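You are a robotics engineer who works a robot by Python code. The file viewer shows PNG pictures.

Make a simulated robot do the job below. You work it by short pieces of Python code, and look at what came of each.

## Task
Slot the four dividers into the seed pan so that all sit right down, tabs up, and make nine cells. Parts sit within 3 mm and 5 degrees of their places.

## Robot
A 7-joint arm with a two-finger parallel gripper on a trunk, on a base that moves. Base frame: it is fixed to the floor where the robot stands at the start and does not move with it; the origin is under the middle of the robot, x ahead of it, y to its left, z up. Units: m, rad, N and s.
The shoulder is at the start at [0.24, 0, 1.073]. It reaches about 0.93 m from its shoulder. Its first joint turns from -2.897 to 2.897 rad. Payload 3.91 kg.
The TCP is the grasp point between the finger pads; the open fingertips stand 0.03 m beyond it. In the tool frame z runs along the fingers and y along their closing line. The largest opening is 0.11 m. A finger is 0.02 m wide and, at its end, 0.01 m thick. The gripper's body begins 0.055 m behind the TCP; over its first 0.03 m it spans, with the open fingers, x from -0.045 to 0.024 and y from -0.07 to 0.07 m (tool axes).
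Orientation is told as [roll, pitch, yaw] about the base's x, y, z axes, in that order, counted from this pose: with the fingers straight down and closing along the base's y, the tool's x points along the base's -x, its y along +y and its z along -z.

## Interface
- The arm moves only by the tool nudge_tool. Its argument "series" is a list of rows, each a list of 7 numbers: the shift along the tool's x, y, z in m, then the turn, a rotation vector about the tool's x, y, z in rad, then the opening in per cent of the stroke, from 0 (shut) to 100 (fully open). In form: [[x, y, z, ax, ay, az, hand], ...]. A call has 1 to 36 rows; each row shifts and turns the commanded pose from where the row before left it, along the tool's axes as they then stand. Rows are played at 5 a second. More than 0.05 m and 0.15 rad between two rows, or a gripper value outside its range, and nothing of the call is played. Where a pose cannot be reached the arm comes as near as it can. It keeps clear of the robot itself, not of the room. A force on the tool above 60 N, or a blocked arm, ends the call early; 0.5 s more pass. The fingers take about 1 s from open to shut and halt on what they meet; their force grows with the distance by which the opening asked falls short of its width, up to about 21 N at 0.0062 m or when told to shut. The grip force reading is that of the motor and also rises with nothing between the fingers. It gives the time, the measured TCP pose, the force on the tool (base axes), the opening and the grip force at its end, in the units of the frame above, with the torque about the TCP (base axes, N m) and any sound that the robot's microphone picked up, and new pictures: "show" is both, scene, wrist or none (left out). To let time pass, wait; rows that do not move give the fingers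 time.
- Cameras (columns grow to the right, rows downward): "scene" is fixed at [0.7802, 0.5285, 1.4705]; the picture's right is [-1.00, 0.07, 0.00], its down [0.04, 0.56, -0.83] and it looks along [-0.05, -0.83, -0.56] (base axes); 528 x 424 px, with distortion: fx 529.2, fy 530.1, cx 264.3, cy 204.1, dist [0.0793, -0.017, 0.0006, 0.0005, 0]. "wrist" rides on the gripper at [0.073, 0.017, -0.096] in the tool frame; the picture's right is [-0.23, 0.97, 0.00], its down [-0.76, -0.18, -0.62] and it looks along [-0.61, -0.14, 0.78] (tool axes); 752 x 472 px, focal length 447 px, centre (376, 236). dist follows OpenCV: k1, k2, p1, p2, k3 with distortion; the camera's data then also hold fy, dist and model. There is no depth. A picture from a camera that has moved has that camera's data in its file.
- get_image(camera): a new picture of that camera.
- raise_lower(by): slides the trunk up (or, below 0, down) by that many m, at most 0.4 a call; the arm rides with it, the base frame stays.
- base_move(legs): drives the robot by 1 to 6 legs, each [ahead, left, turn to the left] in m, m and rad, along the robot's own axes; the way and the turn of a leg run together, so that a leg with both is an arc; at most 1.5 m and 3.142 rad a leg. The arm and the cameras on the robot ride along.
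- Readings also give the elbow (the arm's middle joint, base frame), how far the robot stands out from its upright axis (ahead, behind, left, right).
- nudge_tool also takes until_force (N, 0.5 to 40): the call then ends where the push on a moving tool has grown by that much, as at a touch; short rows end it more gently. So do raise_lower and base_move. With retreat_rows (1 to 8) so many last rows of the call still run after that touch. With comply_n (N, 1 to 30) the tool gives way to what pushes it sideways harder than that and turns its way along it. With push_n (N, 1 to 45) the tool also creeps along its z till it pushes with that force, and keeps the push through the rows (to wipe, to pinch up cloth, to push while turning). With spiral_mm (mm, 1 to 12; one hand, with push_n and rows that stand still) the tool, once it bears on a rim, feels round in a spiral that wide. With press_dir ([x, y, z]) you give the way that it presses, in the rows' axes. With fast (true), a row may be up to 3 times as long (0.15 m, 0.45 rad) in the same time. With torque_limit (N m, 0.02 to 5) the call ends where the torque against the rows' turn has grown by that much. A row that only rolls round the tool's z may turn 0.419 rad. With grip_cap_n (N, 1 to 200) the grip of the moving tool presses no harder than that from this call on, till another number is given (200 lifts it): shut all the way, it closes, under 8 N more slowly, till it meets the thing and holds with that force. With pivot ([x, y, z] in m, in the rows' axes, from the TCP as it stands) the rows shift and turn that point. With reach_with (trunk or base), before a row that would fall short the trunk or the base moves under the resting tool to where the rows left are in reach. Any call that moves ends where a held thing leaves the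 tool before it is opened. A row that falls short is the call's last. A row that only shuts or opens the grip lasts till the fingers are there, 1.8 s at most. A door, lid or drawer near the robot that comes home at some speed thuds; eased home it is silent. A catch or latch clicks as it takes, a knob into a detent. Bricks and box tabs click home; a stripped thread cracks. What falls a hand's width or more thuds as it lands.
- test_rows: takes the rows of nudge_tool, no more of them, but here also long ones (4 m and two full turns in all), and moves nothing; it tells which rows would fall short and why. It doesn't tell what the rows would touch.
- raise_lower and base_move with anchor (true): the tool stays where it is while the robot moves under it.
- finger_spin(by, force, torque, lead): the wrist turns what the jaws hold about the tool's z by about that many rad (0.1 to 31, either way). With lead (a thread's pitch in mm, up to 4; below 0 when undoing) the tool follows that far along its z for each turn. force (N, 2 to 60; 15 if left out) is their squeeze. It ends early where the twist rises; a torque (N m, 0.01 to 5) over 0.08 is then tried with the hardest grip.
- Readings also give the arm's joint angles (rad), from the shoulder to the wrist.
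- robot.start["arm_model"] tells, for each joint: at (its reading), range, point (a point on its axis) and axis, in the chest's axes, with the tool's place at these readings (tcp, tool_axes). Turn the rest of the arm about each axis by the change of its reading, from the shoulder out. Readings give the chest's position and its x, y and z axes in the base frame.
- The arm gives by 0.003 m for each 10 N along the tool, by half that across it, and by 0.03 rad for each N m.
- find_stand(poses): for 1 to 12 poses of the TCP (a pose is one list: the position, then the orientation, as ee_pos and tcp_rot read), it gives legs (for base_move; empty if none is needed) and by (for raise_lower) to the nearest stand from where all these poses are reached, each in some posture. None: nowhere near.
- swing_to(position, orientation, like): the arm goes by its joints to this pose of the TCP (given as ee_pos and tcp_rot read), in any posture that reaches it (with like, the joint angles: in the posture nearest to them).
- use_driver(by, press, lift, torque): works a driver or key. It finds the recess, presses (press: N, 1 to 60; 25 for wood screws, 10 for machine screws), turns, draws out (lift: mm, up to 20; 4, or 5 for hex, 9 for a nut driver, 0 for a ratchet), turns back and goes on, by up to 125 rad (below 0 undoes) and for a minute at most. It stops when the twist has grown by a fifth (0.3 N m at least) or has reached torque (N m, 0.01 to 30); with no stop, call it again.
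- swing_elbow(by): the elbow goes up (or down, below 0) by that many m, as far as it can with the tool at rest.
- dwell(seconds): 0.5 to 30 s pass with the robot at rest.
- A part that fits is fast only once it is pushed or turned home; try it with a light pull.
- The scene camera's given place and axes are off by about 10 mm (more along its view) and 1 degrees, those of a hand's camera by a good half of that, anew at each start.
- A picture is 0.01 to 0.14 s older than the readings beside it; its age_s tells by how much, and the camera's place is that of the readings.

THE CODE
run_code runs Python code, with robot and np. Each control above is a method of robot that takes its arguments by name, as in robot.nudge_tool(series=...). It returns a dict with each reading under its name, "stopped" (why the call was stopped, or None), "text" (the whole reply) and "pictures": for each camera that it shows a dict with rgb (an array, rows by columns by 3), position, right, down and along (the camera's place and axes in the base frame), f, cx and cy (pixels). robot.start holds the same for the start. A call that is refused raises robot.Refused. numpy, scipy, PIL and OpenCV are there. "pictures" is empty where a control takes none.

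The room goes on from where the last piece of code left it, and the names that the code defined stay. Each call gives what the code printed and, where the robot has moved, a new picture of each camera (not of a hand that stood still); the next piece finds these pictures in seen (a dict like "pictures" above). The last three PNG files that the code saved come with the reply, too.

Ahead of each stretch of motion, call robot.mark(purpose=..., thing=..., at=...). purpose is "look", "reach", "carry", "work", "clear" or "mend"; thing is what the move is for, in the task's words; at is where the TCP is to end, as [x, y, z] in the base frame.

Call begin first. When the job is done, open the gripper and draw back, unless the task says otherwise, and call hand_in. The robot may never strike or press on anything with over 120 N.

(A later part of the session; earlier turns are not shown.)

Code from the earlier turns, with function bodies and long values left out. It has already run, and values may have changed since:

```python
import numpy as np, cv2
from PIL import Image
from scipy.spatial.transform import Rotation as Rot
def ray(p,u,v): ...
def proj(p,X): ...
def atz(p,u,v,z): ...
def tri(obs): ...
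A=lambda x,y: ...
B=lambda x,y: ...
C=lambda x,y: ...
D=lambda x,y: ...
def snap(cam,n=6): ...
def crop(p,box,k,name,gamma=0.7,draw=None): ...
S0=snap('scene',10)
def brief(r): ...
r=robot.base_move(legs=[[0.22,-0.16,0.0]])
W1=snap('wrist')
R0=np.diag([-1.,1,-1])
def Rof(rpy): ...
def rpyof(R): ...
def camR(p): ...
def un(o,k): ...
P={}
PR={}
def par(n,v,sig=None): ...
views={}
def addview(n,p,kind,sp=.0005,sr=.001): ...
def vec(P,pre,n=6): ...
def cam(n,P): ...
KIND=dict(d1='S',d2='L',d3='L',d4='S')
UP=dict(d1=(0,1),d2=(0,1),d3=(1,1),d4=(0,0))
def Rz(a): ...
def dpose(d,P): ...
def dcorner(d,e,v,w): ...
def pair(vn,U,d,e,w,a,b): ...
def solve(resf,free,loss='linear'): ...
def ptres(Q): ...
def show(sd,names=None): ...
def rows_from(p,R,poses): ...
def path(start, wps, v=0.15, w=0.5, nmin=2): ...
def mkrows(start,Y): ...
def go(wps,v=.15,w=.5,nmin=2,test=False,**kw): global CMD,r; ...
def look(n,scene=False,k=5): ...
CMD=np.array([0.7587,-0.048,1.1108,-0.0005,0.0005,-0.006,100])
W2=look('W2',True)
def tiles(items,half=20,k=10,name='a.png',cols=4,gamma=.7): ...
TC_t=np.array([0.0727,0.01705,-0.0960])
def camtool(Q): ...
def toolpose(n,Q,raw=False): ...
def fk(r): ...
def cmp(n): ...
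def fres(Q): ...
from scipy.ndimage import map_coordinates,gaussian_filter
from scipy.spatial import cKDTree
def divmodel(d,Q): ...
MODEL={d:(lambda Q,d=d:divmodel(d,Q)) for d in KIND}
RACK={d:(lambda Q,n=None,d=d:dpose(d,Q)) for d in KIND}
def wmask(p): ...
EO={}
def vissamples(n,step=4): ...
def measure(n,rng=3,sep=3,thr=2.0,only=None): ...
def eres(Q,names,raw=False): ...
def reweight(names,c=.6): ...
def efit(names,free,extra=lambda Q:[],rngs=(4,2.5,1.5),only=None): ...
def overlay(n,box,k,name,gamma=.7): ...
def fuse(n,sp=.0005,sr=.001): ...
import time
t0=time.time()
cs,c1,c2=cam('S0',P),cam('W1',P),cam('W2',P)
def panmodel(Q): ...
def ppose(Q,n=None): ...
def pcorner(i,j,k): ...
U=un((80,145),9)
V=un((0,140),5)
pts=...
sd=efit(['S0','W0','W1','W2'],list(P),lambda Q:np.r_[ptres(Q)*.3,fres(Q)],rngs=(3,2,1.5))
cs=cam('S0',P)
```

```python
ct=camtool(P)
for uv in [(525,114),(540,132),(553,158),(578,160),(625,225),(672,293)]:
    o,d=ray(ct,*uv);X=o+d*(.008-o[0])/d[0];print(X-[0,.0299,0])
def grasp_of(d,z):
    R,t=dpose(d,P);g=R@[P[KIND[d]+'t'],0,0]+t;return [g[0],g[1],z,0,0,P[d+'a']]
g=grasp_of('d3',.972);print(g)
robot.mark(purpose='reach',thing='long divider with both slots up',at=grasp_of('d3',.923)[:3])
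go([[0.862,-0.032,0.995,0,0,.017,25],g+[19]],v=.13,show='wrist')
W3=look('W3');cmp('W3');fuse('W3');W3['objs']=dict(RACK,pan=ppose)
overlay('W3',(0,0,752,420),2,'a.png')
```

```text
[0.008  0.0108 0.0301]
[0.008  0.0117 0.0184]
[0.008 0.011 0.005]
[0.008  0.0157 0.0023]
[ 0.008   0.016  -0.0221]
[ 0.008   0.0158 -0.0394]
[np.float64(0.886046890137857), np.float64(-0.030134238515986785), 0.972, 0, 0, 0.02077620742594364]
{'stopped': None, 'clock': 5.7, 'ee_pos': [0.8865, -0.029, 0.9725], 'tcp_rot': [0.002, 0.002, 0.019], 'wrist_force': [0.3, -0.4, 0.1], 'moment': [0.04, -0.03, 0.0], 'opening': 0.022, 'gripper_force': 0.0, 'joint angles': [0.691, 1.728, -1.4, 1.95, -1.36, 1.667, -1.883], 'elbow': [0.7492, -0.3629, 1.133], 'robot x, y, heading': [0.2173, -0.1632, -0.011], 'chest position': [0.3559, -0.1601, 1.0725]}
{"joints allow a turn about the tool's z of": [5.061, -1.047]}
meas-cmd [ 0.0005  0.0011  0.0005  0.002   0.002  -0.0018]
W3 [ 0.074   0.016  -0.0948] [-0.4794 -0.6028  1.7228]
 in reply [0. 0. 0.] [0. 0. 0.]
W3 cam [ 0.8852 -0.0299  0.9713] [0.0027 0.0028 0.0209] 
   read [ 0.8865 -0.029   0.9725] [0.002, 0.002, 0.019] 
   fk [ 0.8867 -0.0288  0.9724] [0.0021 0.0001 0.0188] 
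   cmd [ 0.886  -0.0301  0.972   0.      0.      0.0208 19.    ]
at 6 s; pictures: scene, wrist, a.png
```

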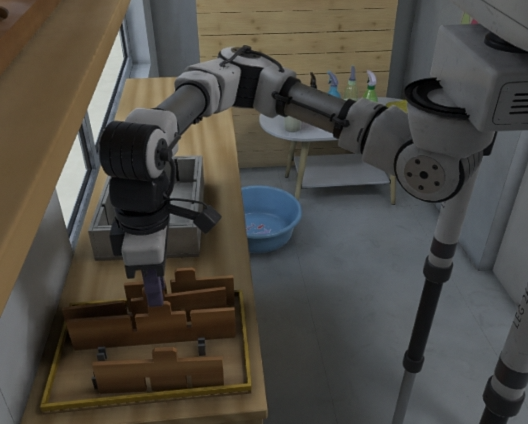

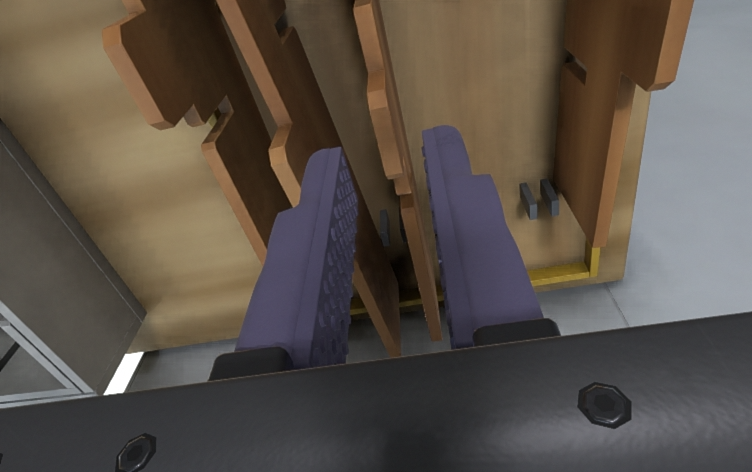

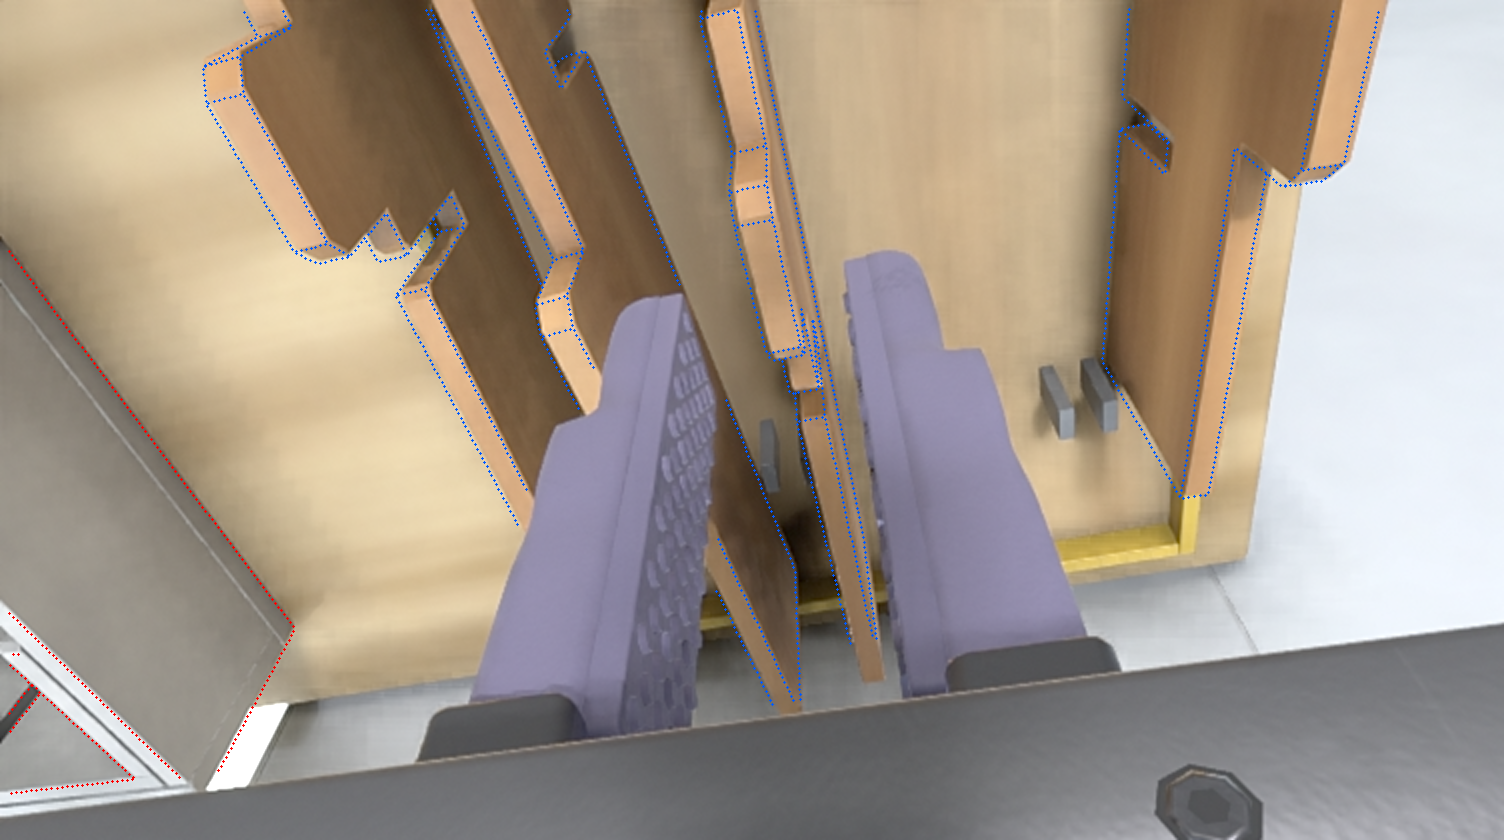

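```python
ALL=['S0','W0','W1','W2','W3']
XR=lambda Q:np.r_[ptres(Q)*.2,fres(Q)]
sd=efit(ALL,list(P),XR,rngs=(3,1.5));show(sd,['wc0','wc1','wc2','wc3','wc4','wc5','wf','z0','LL','d3x','d3y','d3a','px','py','pz','pa'])
def est(n):
    Rt,t=toolpose(n,P);return np.r_[t,rpyof(Rt)]
err=est('W3')-CMD[:6];print('true-cmd',err)
g=np.array(grasp_of('d3',.924));print(g)
assert np.abs(err[:3]).max()<.002
g=list(g-err*.7)
robot.mark(purpose='reach',thing='long divider with both slots up',at=g[:3])
def descend_grip(g,v=.09):
    global CMD,r
    Y=path(CMD,[g+[CMD[6]]],v=v);Y=np.vstack([Y,g+[0]])
    r=robot.nudge_tool(series=mkrows(CMD,Y),show='wrist');brief(r);CMD=Y[-1].copy()
descend_grip(g)
W4=look('W4',True);cmp('W4');fuse('W4');W4['objs']=dict(RACK,pan=ppose)
overlay('W4',(0,0,752,420),2,'a.png')
```

```text
S0 462 0.165; W0 228 0.125; W1 1023 0.122; W2 950 0.146; W3 1052 0.17; 
wc0=-0.0027(0.2)  wc1=0.0005(0.6)  wc2=0.0107(1.1)  wc3=0.0010(0.8)  wc4=-0.0043(1.0)  wc5=-0.0119(1.1)  wf=-0.0032(1.3)  z0=0.8461(1.3)  LL=0.2409(0.6)  d3x=0.7768(0.5)  d3y=-0.0321(0.3)  d3a=0.0214(1.4)  px=0.9324(0.8)  py=-0.3648(1.0)  pz=0.8399(1.4)  pa=-0.0139(1.5)
true-cmd [ 0.0002  0.0004 -0.0001  0.0015  0.0022 -0.0009]
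[ 0.8853 -0.0298  0.924   0.      0.      0.0214]
{'stopped': None, 'clock': 7.9, 'ee_pos': [0.8852, -0.0303, 0.9247], 'tcp_rot': [0.002, 0.0, 0.019], 'wrist_force': [0.7, -0.5, 0.3], 'moment': [0.0, -0.01, 0.04], 'opening': 0.0058, 'gripper_force': 20.8, 'joint angles': [0.696, 1.674, -1.484, 1.986, -1.442, 1.607, -1.871], 'elbow': [0.7513, -0.3682, 1.1104], 'robot x, y, heading': [0.2173, -0.1633, -0.011], 'chest position': [0.3559, -0.1601, 1.0725]}
{"joints allow a turn about the tool's z of": [4.887, -1.047]}
W4 [ 0.0733  0.0176 -0.0953] [-0.4795 -0.6042  1.7233]
 in reply [0. 0. 0.] [0. 0. 0.]
W4 cam [ 0.8846 -0.0297  0.924 ] [0.0021 0.     0.02  ] 
   read [ 0.8852 -0.0303  0.9247] [0.002, 0.0, 0.019] 
   fk [ 0.8849 -0.0285  0.9257] [ 0.001  -0.001   0.0207] 
   cmd [ 0.8852 -0.0301  0.9241 -0.001  -0.0016  0.0221  0.    ]
at 8 s; pictures: scene, wrist, a.png
```

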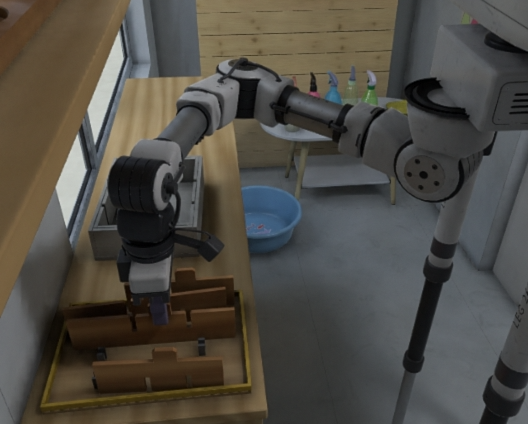

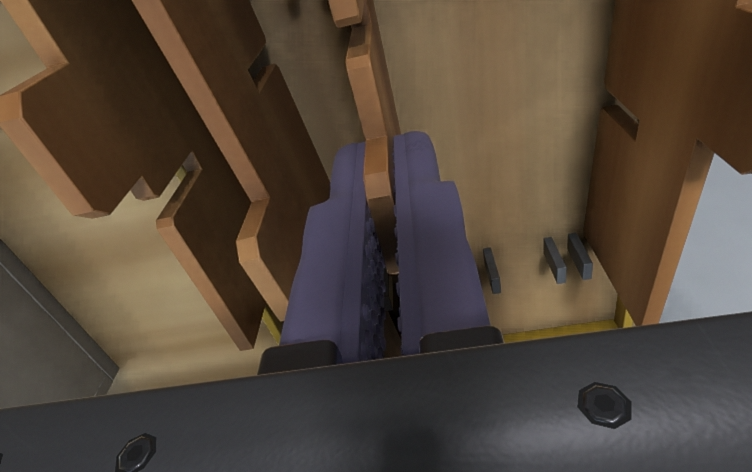

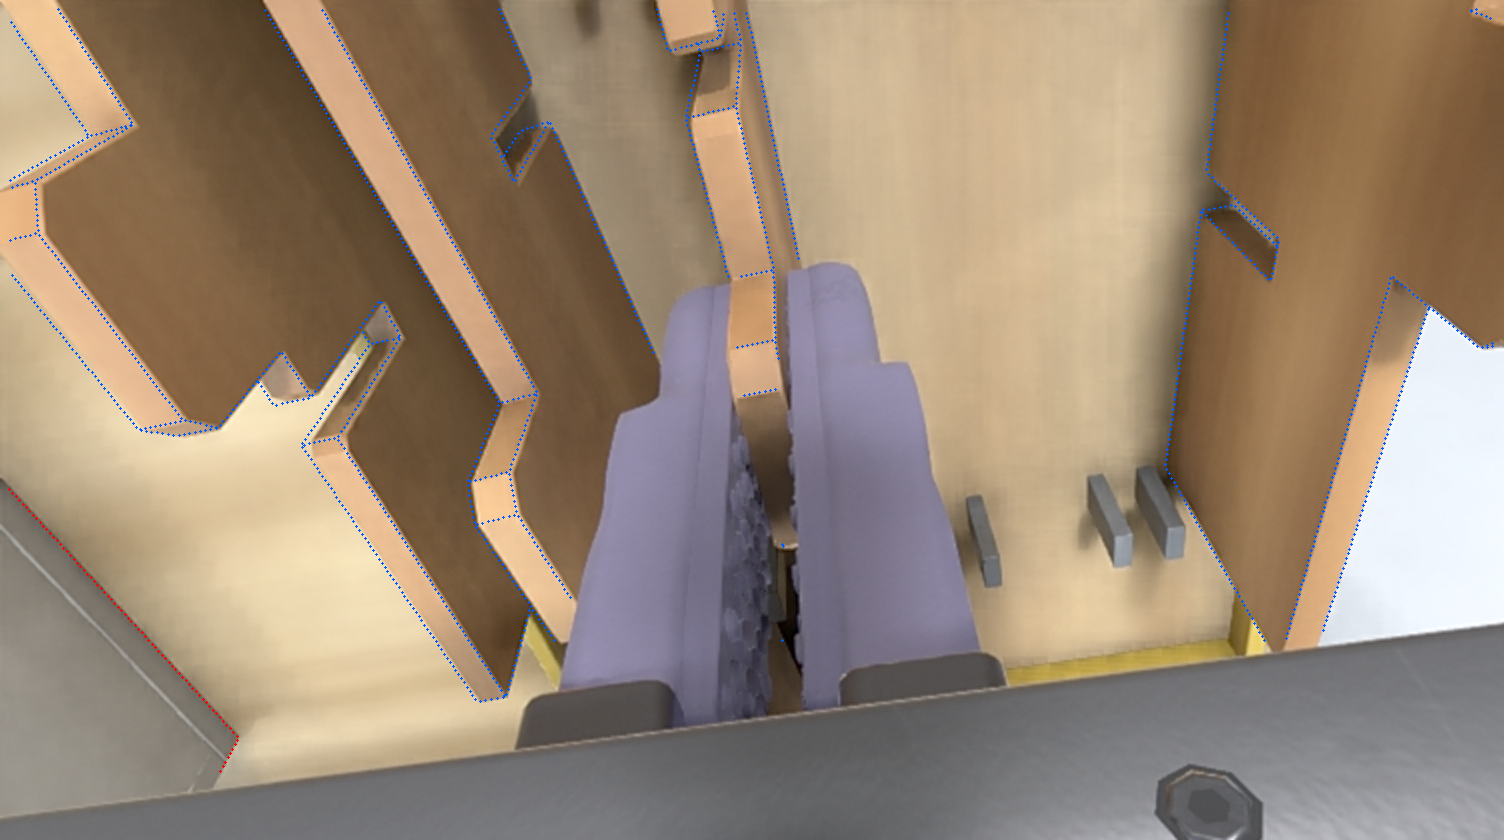

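```python
par('sc',.002,.001)
def divmodel(d,Q):
    k=KIND[d];L=Q['L'+k];H=Q['H'];T=Q['T']/2;sl=[Q[k+'a'],Q[k+'b']];w=Q['sw']/2;c=Q[k+'t'];tw=Q['tw']/2;th=Q['th'];ch=Q['tc'];dp=Q['sd'];e=Q['sc']
    o=[(0,0)]
    for u,up in zip(sl,UP[d]):
        if not up:o+=[(u-w-e,0),(u-w,e),(u-w,dp),(u+w,dp),(u+w,e),(u+w+e,0)]
    top=lambda u:[(u+w+e,H),(u+w,H-e),(u+w,H-dp),(u-w,H-dp),(u-w,H-e),(u-w-e,H)]
    o+=[(L,0),(L,H)]
    if UP[d][1]:o+=top(sl[1])
    o+=[(c+tw,H),(c+tw,H+th-ch),(c+tw-ch,H+th),(c-tw+ch,H+th),(c-tw,H+th-ch),(c-tw,H)]
    if UP[d][0]:o+=top(sl[0])
    o+=[(0,H)]
    o=np.array(o);n=len(o);a=np.c_[o[:,0],-T*np.ones(n),o[:,1]];b=a*[1,-1,1]
    seg=np.concatenate([np.stack([a,np.roll(a,-1,0)],1),np.stack([b,np.roll(b,-1,0)],1),np.stack([a,b],1)])
    bx=[(c-tw,c+tw,H-.001,H+th-ch),(c-tw+ch,c+tw-ch,H,H+th),(c-tw+ch/2,c+tw-ch/2,H,H+th-ch/2)]
    for x0,x1,e0,e1 in[(0,sl[0]-w,0,e),(sl[0]+w,sl[1]-w,e,e),(sl[1]+w,L,e,0)]:bx+=[(x0,x1,e,H-e),(x0+e0,x1-e1,0,H)]
    for u,up in zip(sl,UP[d]):bx.append((u-w-.004,u+w+.004,0,H-dp) if up else (u-w-.004,u+w+.004,dp,H))
    return seg,np.array([[[x0,-T,z0],[x1,T,z1]] for x0,x1,z0,z1 in bx])
def inhand(pre,d,Q):
    h=vec(Q,pre);R=Rot.from_rotvec(h[3:]).as_matrix()@R0
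    return R,h[:3]-R@np.array([Q[KIND[d]+'t'],0,Q['H']+Q['th']])
def held(pre,d,init=None):
    for i,(v,sg) in enumerate([(0,.005),(0,.0003),(-.003,.005),(0,.004),(0,.02),(0,.004)]):
        par(f'{pre}{i}',v,sg)
        if init:P[f'{pre}{i}']=P[f'{init}{i}']
    def f(Q,n):
        Rt,t=toolpose(n,Q);R,u=inhand(pre,d,Q);return Rt@R,Rt@u+t
    return f
N6=lambda pre:[f'{pre}{i}' for i in range(6)]
W4['objs']['d3']=held('h4_','d3');ALL.append('W4')
sd=efit(ALL,list(P),XR,rngs=(3,1.5));show(sd,N6('wc')+N6('h4_')+['wf','z0','H','LL','La','Lb','Lt','LS','Sa','Sb','St','sw','sc','gw','px','py','pz','pa'])
Rt,t=toolpose('W4',P);R,u=dpose('d3',P)
print('from rack pose',Rt.T@(R@[P['Lt'],0,P['H']+P['th']]+u-t),Rot.from_matrix(Rt.T@R@R0).as_rotvec());print(est('W4')-CMD[:6])
def seat(d,Q,n=None):
    R,t=ppose(Q)
    if KIND[d]=='L':return R@Rz(-np.pi/2),R@[Q['gx1' if d=='d3' else 'gx2'],Q['LL']/2,Q['pf']]+t
    return R,R@[-Q['LS']/2,Q['gy1' if d=='d1' else 'gy2'],Q['pf']]+t
def target(d,pre,up=0):
    R,t=seat(d,P);Rh,u=inhand(pre,d,P);Rt=R@Rh.T;return np.r_[t-Rt@u+[0,0,up],rpyof(Rt)]
tg=target('d3','h4_',.069);print(tg)
c=CMD.copy()
wps=[[*c[:2],.985,*c[3:6],0],[c[0],c[1]-.004,1.016,*c[3:6],0],[c[0]+.001,-.09,1.021,0,0,-.13,0],[.89,-.22,1.02,0,0,-.8,0],[tg[0],tg[1]+.012,1.008,tg[3],tg[4],tg[5]+.06,0],[*tg,0]]
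print(path(CMD,wps,.17,.62));go(wps,v=.17,w=.62,test=True)
```

```text
S0 435 0.157; W0 231 0.174; W1 1028 0.123; W2 951 0.142; W3 1049 0.181; W4 919 0.193; 
wc0=-0.0029(0.1)  wc1=0.0003(0.6)  wc2=0.0105(1.0)  wc3=-0.0002(0.7)  wc4=-0.0032(0.9)  wc5=-0.0115(1.0)  h4_0=0.0009(0.4)  h4_1=0.0002(0.1)  h4_2=-0.0052(1.2)  h4_3=-0.0008(1.2)  h4_4=-0.0034(3.2)  h4_5=0.0014(1.9)  wf=-0.0001(1.1)  z0=0.8457(1.2)  H=0.0595(0.1)  LL=0.2408(0.5)  La=0.0682(0.1)  Lb=0.1484(0.3)  Lt=0.1085(0.2)  LS=0.1708(0.3)  Sa=0.0474(0.1)  Sb=0.1034(0.2)  St=0.0755(0.2)  sw=0.0076(0.1)  sc=0.0020(0.0)  gw=0.0066(0.1)  px=0.9329(0.7)  py=-0.3643(0.8)  pz=0.8392(1.3)  pa=-0.0137(1.4)
from rack pose [-0.0007  0.0002 -0.0025] [ 0.002   0.0001 -0.0016]
[-0.0003  0.0001  0.0007  0.003   0.0014 -0.0023]
[ 0.8948 -0.3527  0.9945 -0.0008  0.0034 -1.583 ]
[[ 0.8852 -0.0301  0.9344 -0.001  -0.0016  0.0221  0.    ]
 [ 0.8852 -0.0301  0.9576 -0.001  -0.0016  0.0221  0.    ]
 [ 0.8852 -0.0302  0.99   -0.001  -0.0016  0.0221  0.    ]
 [ 0.8852 -0.0361  1.0169 -0.001  -0.0015  0.0195  0.    ]
 [ 0.8858 -0.0694  1.0204 -0.0003 -0.0004 -0.0658  0.    ]
 [ 0.8865 -0.1013  1.021   0.      0.     -0.172   0.    ]
 [ 0.8871 -0.1265  1.0209  0.      0.     -0.2803  0.    ]
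 [ 0.8877 -0.1497  1.0208  0.      0.     -0.3974  0.    ]
 [ 0.8884 -0.1717  1.0206  0.      0.     -0.5195  0.    ]
 [ 0.8891 -0.1928  1.0204  0.      0.     -0.643   0.    ]
 [ 0.8898 -0.2137  1.0201  0.      0.     -0.7644  0.    ]
 [ 0.8906 -0.2344  1.0197 -0.      0.0001 -0.8823  0.    ]
 [ 0.8915 -0.2542  1.0191 -0.0002  0.0006 -1.0012  0.    ]
 [ 0.8926 -0.2733  1.018  -0.0003  0.0014 -1.1206  0.    ]
 [ 0.8935 -0.2922  1.0162 -0.0005  0.0022 -1.2393  0.    ]
 [ 0.8943 -0.3113  1.0137 -0.0007  0.0029 -1.3561  0.    ]
 [ 0.8947 -0.331   1.0101 -0.0008  0.0033 -1.4701  0.    ]
 [ 0.8948 -0.3458  1.0038 -0.0008  0.0034 -1.5493  0.    ]
 [ 0.8948 -0.3527  0.9945 -0.0008  0.0034 -1.583   0.    ]]
19 every row is in reach
at 8 s; pictures: scene, wrist
```

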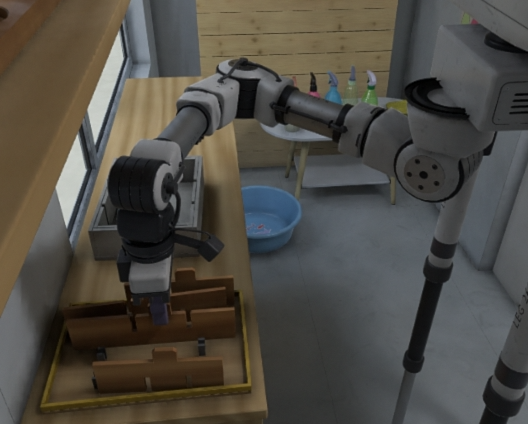

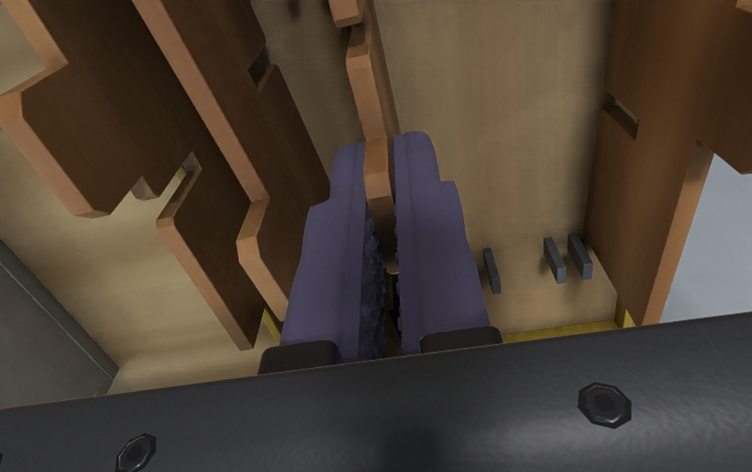

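```python
import inspect
GAM=1.0
_measure=measure
def measure(n,rng=3,sep=3,thr=2.0,only=None):
    p=views[n];a=p['avg']
    if 'mask' not in p:p['mask']=wmask(p) if p['kind']=='w' else np.zeros(a.shape[:2],bool)
    p['avg']=255*((a/90)**GAM*90/GAM/255)**2
    try:_measure(n,rng,sep,thr,only)
    finally:p['avg']=a
TIES=[('W4','d3','h4_')]
def tie(Q):
    o=[]
    for n,d,pre in TIES:
        Rt,t=toolpose(n,Q);R,u=dpose(d,Q);h=vec(Q,pre)
        e=np.r_[Rt.T@(R@[Q[KIND[d]+'t'],0,Q['H']+Q['th']]+u-t),Rot.from_matrix(Rt.T@R@R0).as_rotvec()]-h
        o+=[e[0]/.0003,e[2]/.0002,e[4]/.001]
    return o
for GAM in(1.0,1.5,2.2):
    sd=efit(ALL,list(P),XR,rngs=(1.5,));print(GAM,np.sum(eres(P,ALL)**2));show(sd,N6('h4_')+['wf','T','sw','gw','H','LL']);print(np.array(tie(P))*[.3,.2,1])
robot.mark(purpose='carry',thing='long divider with both slots up',at=[tg[0],tg[1],.998])
tg=np.array([.8948,-.3520,.998,0,0,-1.584])
wps[-2]=[tg[0],tg[1]+.012,1.011,0,0,tg[5]+.06,0];wps[-1]=[*tg,0]
go(wps,v=.16,w=.62,show='wrist')
W5=look('W5',True);cmp('W5');fuse('W5')
del RACK['d3']
W5['objs']=dict(RACK,pan=ppose,d3=W4['objs']['d3'])
overlay('W5',(0,0,752,420),2,'a.png')
```

```text
S0 435 0.133; W0 230 0.12; W1 1029 0.101; W2 946 0.113; W3 1049 0.154; W4 923 0.161; 
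1.0 411.7860048331848
h4_0=0.0009(0.4)  h4_1=0.0002(0.1)  h4_2=-0.0052(1.2)  h4_3=-0.0008(1.2)  h4_4=-0.0022(3.3)  h4_5=0.0016(1.9)  wf=-0.0005(1.1)  T=0.0059(0.0)  sw=0.0076(0.0)  gw=0.0068(0.1)  H=0.0595(0.1)  LL=0.2409(0.5)
[-1.663   2.7741  2.1419]
S0 406 0.123; W0 225 0.085; W1 1019 0.089; W2 928 0.099; W3 1042 0.135; W4 907 0.135; 
1.5 364.89576185246824
h4_0=0.0009(0.4)  h4_1=0.0002(0.1)  h4_2=-0.0052(1.2)  h4_3=-0.0007(1.1)  h4_4=-0.0013(3.3)  h4_5=0.0015(1.9)  wf=-0.0004(1.1)  T=0.0059(0.0)  sw=0.0076(0.0)  gw=0.0070(0.1)  H=0.0596(0.1)  LL=0.2409(0.5)
[-1.6705  2.7416  1.3001]
S0 355 0.113; W0 215 0.064; W1 997 0.083; W2 895 0.094; W3 999 0.115; W4 874 0.113; 
2.2 319.8586592038392
h4_0=0.0007(0.4)  h4_1=0.0002(0.1)  h4_2=-0.0050(1.2)  h4_3=-0.0006(1.2)  h4_4=0.0015(3.5)  h4_5=0.0014(1.9)  wf=-0.0005(1.1)  T=0.0058(0.0)  sw=0.0075(0.0)  gw=0.0073(0.2)  H=0.0597(0.1)  LL=0.2408(0.5)
[-1.5105  2.4613 -1.5205]
{'stopped': None, 'clock': 12.2, 'ee_pos': [0.8953, -0.3525, 0.9981], 'tcp_rot': [-0.002, 0.0, -1.584], 'wrist_force': [-0.9, -0.8, -0.9], 'moment': [0.01, 0.0, 0.01], 'opening': 0.0058, 'gripper_force': 21.0, 'joint angles': [1.344, 1.787, -1.4, 1.826, -1.316, 1.679, -1.049], 'elbow': [0.5663, -0.4939, 1.1561], 'robot x, y, heading': [0.2173, -0.1633, -0.011], 'chest position': [0.3559, -0.1602, 1.0725]}
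{"joints allow a turn about the tool's z of": [2.269, -1.92]}
meas-cmd [ 0.0005 -0.0005  0.0001 -0.002   0.      0.    ]
W5 [ 0.0738  0.0172 -0.0955] [-0.4777 -0.6028  1.7253]
 in reply [0. 0. 0.] [0. 0. 0.]
W5 cam [ 0.8955 -0.3512  0.9975] [-0.0014  0.0021 -1.5846] 
   read [ 0.8953 -0.3525  0.9981] [-0.002, 0.0, -1.584] 
   fk [ 0.8948 -0.3508  0.9977] [-0.0019  0.0004 -1.5839] 
   cmd [ 0.8948 -0.352   0.998   0.      0.     -1.584   0.    ]
at 12 s; pictures: scene, wrist, a.png
```

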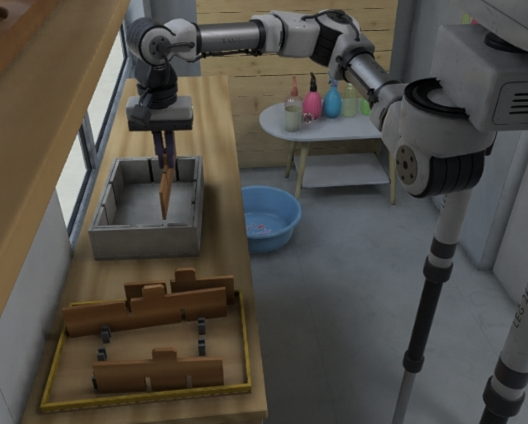

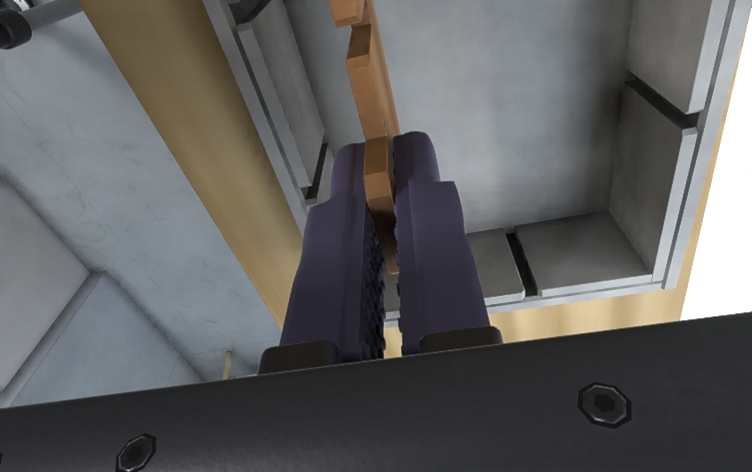

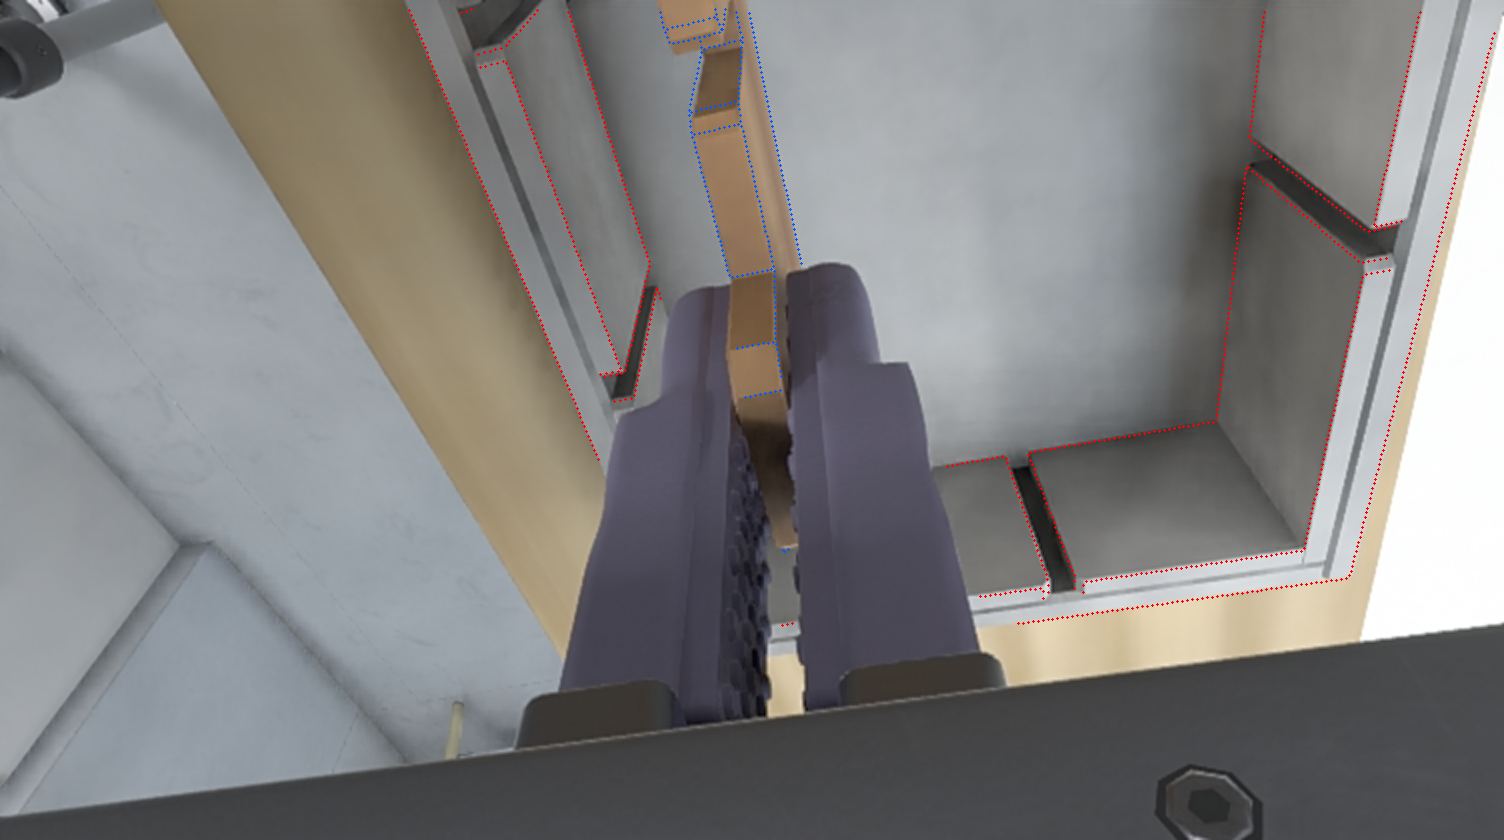

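```python
GAM=2.0
def init_tie(n,d,pre):
    Rt,t=toolpose(n,P);R,u=dpose(d,P)
    e=np.r_[Rt.T@(R@[P[KIND[d]+'t'],0,P['H']+P['th']]+u-t),Rot.from_matrix(Rt.T@R@R0).as_rotvec()]
    for i in(0,2,4):P[f'{pre}{i}']=e[i]
    return e
init_tie('W4','d3','h4_')
XR=lambda Q:np.r_[fres(Q),tie(Q)]
ALL.append('W5')
sd=efit(ALL,list(P),XR,rngs=(3,2,1.5));show(sd,[n for n in P if n[0]!='W']);print(tie(P))
def rel(n,d,pre):
    # where the held divider is against its seat, in the seat's axes (along, across, up)
    Rt,t=toolpose(n,P);Rh,u=inhand(pre,d,P);R,o=seat(d,P);L=P['L'+KIND[d]]
    for nm,q in(('near bottom',[0,0,0]),('far bottom',[L,0,0]),('tab top',[P[KIND[d]+'t'],0,.081])):print(nm,np.round((R.T@(Rt@(Rh@q+u)+t-o)-q)*1e3,2))
rel('W5','d3','h4_');print('est',est('W5'),'\ncmd',CMD,'\ntarget',target('d3','h4_'))
overlay('W5',(190,0,752,340),2.7,'a.png')
addview('S5',W5['scene'],'s');views['S5']['objs']=dict(RACK,pan=ppose,d3=lambda Q,n:W5['objs']['d3'](Q,'W5'))
overlay('S5',(80,135,215,270),8,'b.png',.8)
```

```text
S0 368 0.116; W0 214 0.06; W1 1002 0.085; W2 902 0.095; W3 1017 0.118; W4 891 0.114; W5 682 0.12; 
wc0=-0.0028(0.1)  wc3=-0.0008(0.6)  sc0=0.0080(1.5)  sc3=-0.0105(0.9)  wc1=0.0003(0.6)  wc4=-0.0037(0.8)  sc1=-0.0064(1.3)  sc4=0.0037(1.6)  wc2=0.0104(0.9)  wc5=-0.0117(0.9)  sc2=-0.0080(3.1)  sc5=0.0027(1.7)  wf=0.0007(0.9)  sf=0.0007(3.5)  z0=0.8460(1.2)  H=0.0596(0.1)  T=0.0059(0.0)  LL=0.2406(0.4)  LS=0.1707(0.3)  La=0.0683(0.1)  Lb=0.1484(0.2)  Sa=0.0474(0.1)  Sb=0.1034(0.2)  Lt=0.1084(0.2)  St=0.0754(0.1)  tw=0.0319(0.1)  th=0.0220(0.0)  sw=0.0073(0.0)  d1x=0.7769(0.3)  d1y=-0.1021(0.3)  d1a=0.0269(1.2)  d2x=0.7901(0.3)  d2y=-0.0767(0.2)  d2a=0.1056(1.1)  d3x=0.7772(0.3)  d3y=-0.0319(0.2)  d3a=0.0211(1.1)  d4x=0.7952(0.4)  d4y=0.0569(0.3)  d4a=-0.0267(1.2)  fg=0.0010(0.2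)  fz=0.0299(1.0)  fw=0.0096(0.1)  tc=0.0040(0.0)  sd=0.0304(0.1)  px=0.9328(0.4)  py=-0.3636(0.5)  pz=0.8398(1.2)  pH=0.0696(0.1)  pX=0.1897(0.3)  pY=0.2597(0.4)  gx1=-0.0380(0.3)  gx2=0.0180(0.1)  gy1=0.0519(0.1)  gy2=-0.0281(0.1)  pa=-0.0137(1.2)  pw=0.0138(0.1)  pf=0.0098(0.2)  gw=0.0073(0.1)  gc=0.0020(0.1)  sc=0.0020(0.0)  h4_0=-0.0008(0.3)  h4_1=0.0000(0.1)  h4_2=-0.0026(1.1)  h4_3=-0.0014(0.9)  h4_4=0.0002(1.1)  h4_5=-0.0010(1.4)
[np.float64(0.11832099377519123), np.float64(-0.4577289200767662), np.float64(0.008203478749046757)]
near bottom [ 1.34  0.11 68.88]
far bottom [ 1.34  0.37 68.63]
tab top [ 1.42  0.29 68.76]
est [ 0.8952 -0.3518  0.9975 -0.0021  0.0009 -1.5844] 
cmd [ 0.8948 -0.352   0.998   0.      0.     -1.584   0.    ] 
target [ 0.8949 -0.3504  0.9287 -0.0014 -0.0002 -1.5855]
at 12 s; pictures: a.png, b.png
```

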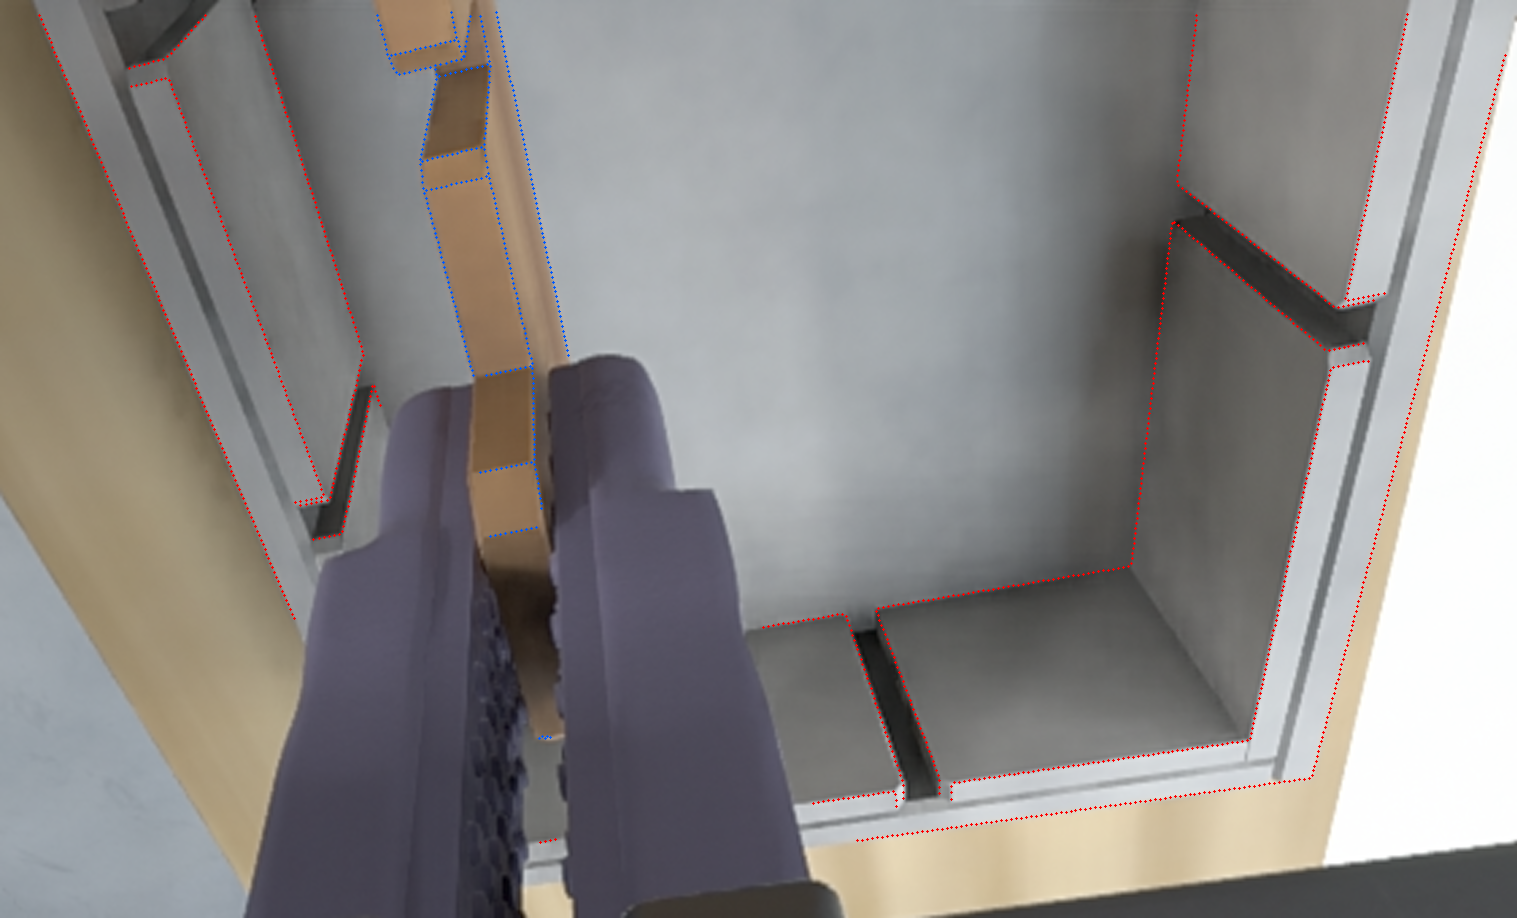

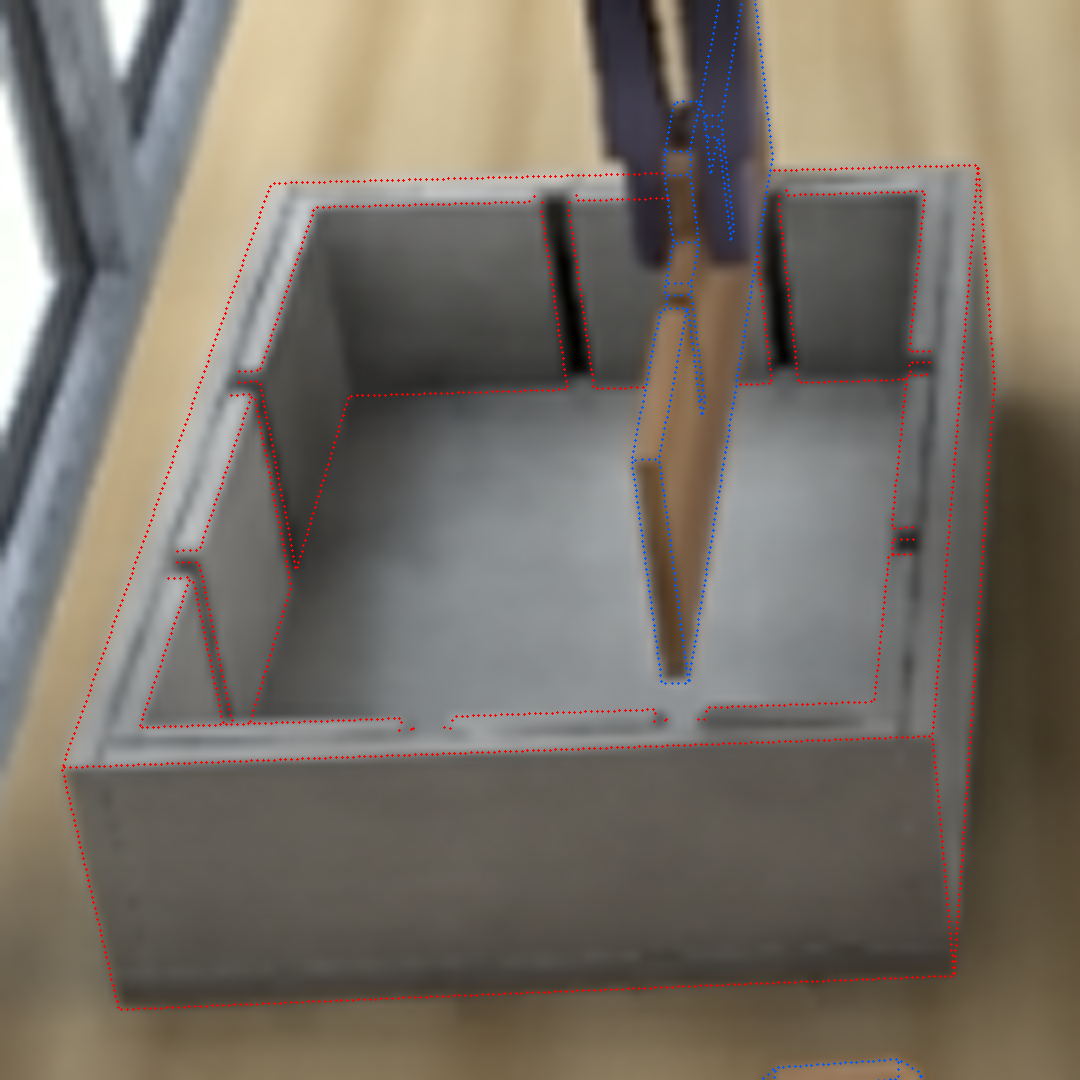

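```python
def insert(n,d,pre,force=6,extra=.002,adj=None):
    global CMD,r
    e=est(n);tg=target(d,pre);dl=tg-e
    if adj is not None:dl=dl+adj
    end=CMD[:6]+dl;end[2]-=extra
    m=int(np.ceil((CMD[2]-end[2])/.005));Y=np.tile(np.r_[end,0],(m,1));Y[:,2]=np.linspace(CMD[2],end[2],m+1)[1:]
    r=robot.nudge_tool(series=mkrows(CMD,Y),until_force=force,show='wrist');brief(r);print(r['text'][:300])
    CMD=Y[-1].copy()
    if r['stopped']:CMD[2]=r['ee_pos'][2]
    print('target',tg)
robot.mark(purpose='carry',thing='long divider with both slots up',at=list(target('d3','h4_')[:3]))
insert('W5','d3','h4_')
W6=look('W6',True);cmp('W6');fuse('W6');W6['objs']=dict(W5['objs'])
sd=efit(['W6'],N6('W6_'));rel('W6','d3','h4_');print(est('W6'))
overlay('W6',(0,0,752,420),2,'a.png')
```

```text
{'stopped': None, 'clock': 15.5, 'ee_pos': [0.8944, -0.3501, 0.9302], 'tcp_rot': [0.0, 0.0, -1.584], 'wrist_force': [0.3, -1.0, 2.5], 'moment': [0.05, 0.01, 0.0], 'opening': 0.0058, 'gripper_force': 21.0, 'joint angles': [1.351, 1.705, -1.51, 1.88, -1.424, 1.588, -1.03], 'elbow': [0.5681, -0.5033, 1.1222], 'robot x, y, heading': [0.2173, -0.1633, -0.011], 'chest position': [0.3557, -0.1601, 1.0727]}
{"joints allow a turn about the tool's z of": [4.014, -1.92]}
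clock: 15.5
ee_pos: [0.8944, -0.3501, 0.9302]
tcp_rot: [0.0, 0.0, -1.584]
wrist_force: [0.3, -1.0, 2.5]
moment: [0.05, 0.01, 0.0]
opening: 0.0058
gripper_force: 21.0
joint angles: [1.351, 1.705, -1.51, 1.88, -1.424, 1.588, -1.03]
elbow: [0.5681, -0.5033, 1.1222]
joints allow a turn about the tool's 
target [ 0.8949 -0.3504  0.9287 -0.0014 -0.0002 -1.5855]
W6 [ 0.0714  0.0164 -0.0946] [-0.479  -0.6018  1.7245]
 in reply [0. 0. 0.] [0. 0. 0.]
W6 cam [ 0.8939 -0.3512  0.9287] [ 0.0016  0.0017 -1.5834] 
   read [ 0.8944 -0.3501  0.9302] [0.0, 0.0, -1.584] 
   fk [ 0.8942 -0.35    0.9294] [-0.0004  0.0001 -1.5828] 
   cmd [ 0.8945 -0.3506  0.9272  0.0007 -0.001  -1.5851  0.    ]
W6 507 0.216; 
near bottom [ 0.61 -0.81  0.03]
far bottom [ 0.61 -0.18 -0.2 ]
tab top [ 0.69 -0.77 -0.07]
[ 0.8941 -0.3511  0.9286  0.0016  0.0008 -1.5829]
at 16 s; pictures: scene, wrist, a.png
```

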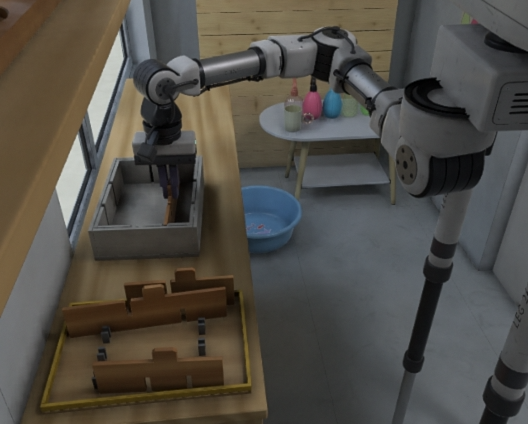

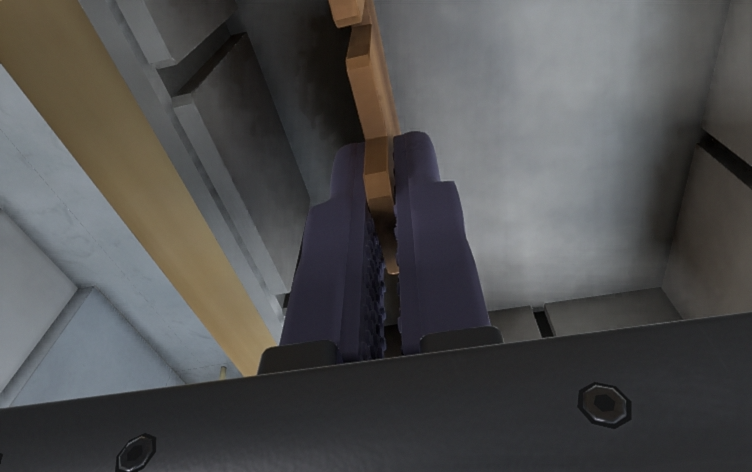

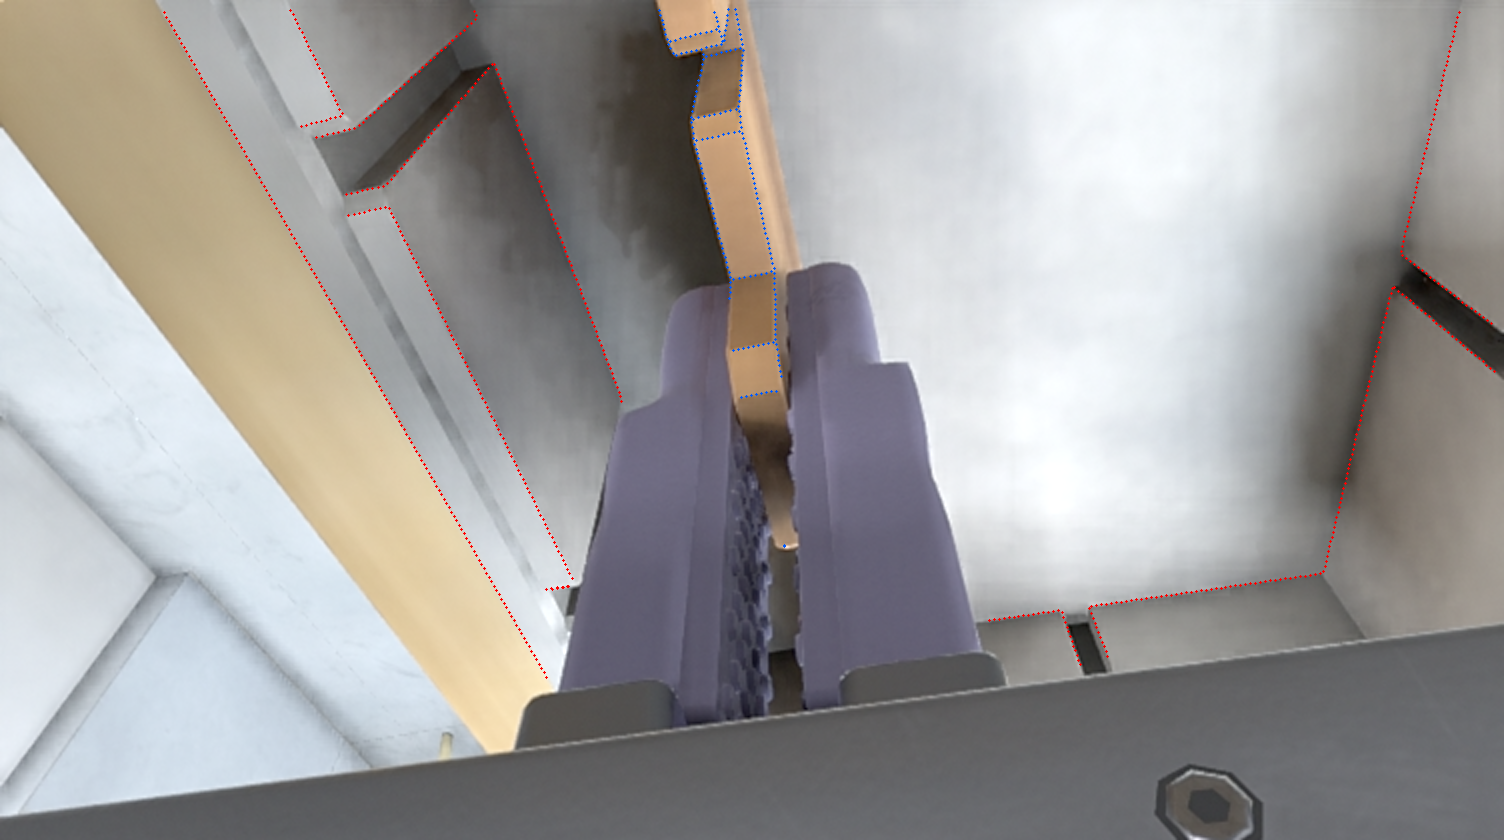

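```python
def play(Y,**kw):
    global CMD,r
    r=robot.nudge_tool(series=mkrows(CMD,Y),**kw);brief(r)
    CMD=np.array(Y[-1],float) if not r['stopped'] else np.r_[r['ee_pos'],r['tcp_rot'],Y[-1][6]]
    return r
OP=16.5
c=CMD.copy()
robot.mark(purpose='clear',thing='long divider with both slots up',at=list(c[:3]+[0,0,.0015]))
play([np.r_[c[:2],c[2]+.0015,c[3:6],OP]])
g=grasp_of('d1',.970);print(g)
assert r['opening']>.014
robot.mark(purpose='reach',thing='short divider with one slot down and one up',at=grasp_of('d1',.924)[:3])
wps=[[c[0],c[1],.966,*c[3:6],OP],[c[0]-.004,c[1]+.03,.988,0,0,c[5]+.2,OP],[g[0]+.004,g[1]-.03,.988,0,0,g[5]-.18,OP],g+[OP]]
go(wps,v=.16,w=.62,show='wrist')
W7=look('W7',True);fuse('W7')
PLACED={}
def placed(d):
    for i,sg in enumerate([.003,.003,.003,.03,.03,.03]):par(f'{d}s{i}',0,sg)
    def f(Q,n=None):
        R,t=seat(d,Q);e=vec(Q,d+'s');m=np.array([Q['L'+KIND[d]]/2,0,Q['H']/2]);Re=Rot.from_rotvec(e[3:]).as_matrix()
        return R@Re,t+R@(m+e[:3]-Re@m)
    PLACED[d]=f
placed('d3')
W7['objs']=dict(RACK,pan=ppose,**PLACED)
sd=efit(['W7'],N6('W7_'),rngs=(5,3,1.5),only=list(RACK));print('true-cmd',est('W7')-CMD[:6])
overlay('W7',(0,0,752,420),2,'a.png')
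addview('S7',W7['scene'],'s');views['S7']['objs']=dict(W7['objs']);overlay('S7',(80,135,215,270),8,'b.png',.8)
```

```text
{'stopped': None, 'clock': 16.3, 'ee_pos': [0.8957, -0.3511, 0.928], 'tcp_rot': [0.0, 0.0, -1.584], 'wrist_force': [0.3, 0.2, 0.2], 'moment': [0.01, 0.02, -0.04], 'opening': 0.0184, 'gripper_force': 0.0, 'joint angles': [1.349, 1.705, -1.51, 1.876, -1.424, 1.588, -1.03], 'elbow': [0.5693, -0.5034, 1.1221], 'robot x, y, heading': [0.2173, -0.1633, -0.011], 'chest position': [0.3559, -0.1601, 1.0725]}
{"joints allow a turn about the tool's z of": [4.014, -1.92]}
[np.float64(0.8522821434770318), np.float64(-0.10008030565587771), 0.97, 0, 0, 0.02689136561335536]
{'stopped': None, 'clock': 20.2, 'ee_pos': [0.8546, -0.1008, 0.9702], 'tcp_rot': [-0.002, -0.004, 0.025], 'wrist_force': [-0.3, -0.2, 0.5], 'moment': [0.02, 0.0, 0.0], 'opening': 0.0184, 'gripper_force': 0.1, 'joint angles': [0.916, 1.707, -1.356, 2.119, -1.346, 1.679, -1.944], 'elbow': [0.6984, -0.4263, 1.1284], 'robot x, y, heading': [0.2173, -0.1633, -0.011], 'chest position': [0.3559, -0.1602, 1.0726]}
{"joints allow a turn about the tool's z of": [5.061, -1.047]}
meas-cmd [ 0.0023 -0.0007  0.0002 -0.002  -0.004  -0.0019]
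W7 [ 0.0742  0.019  -0.096 ] [-0.4785 -0.6003  1.7238]
 in reply [0. 0. 0.] [0. 0. 0.]
W7 398 0.148; 
true-cmd [ 0.0006 -0.0003  0.0004 -0.001  -0.0033 -0.001 ]
at 20 s; pictures: scene, wrist, a.png, b.png
```

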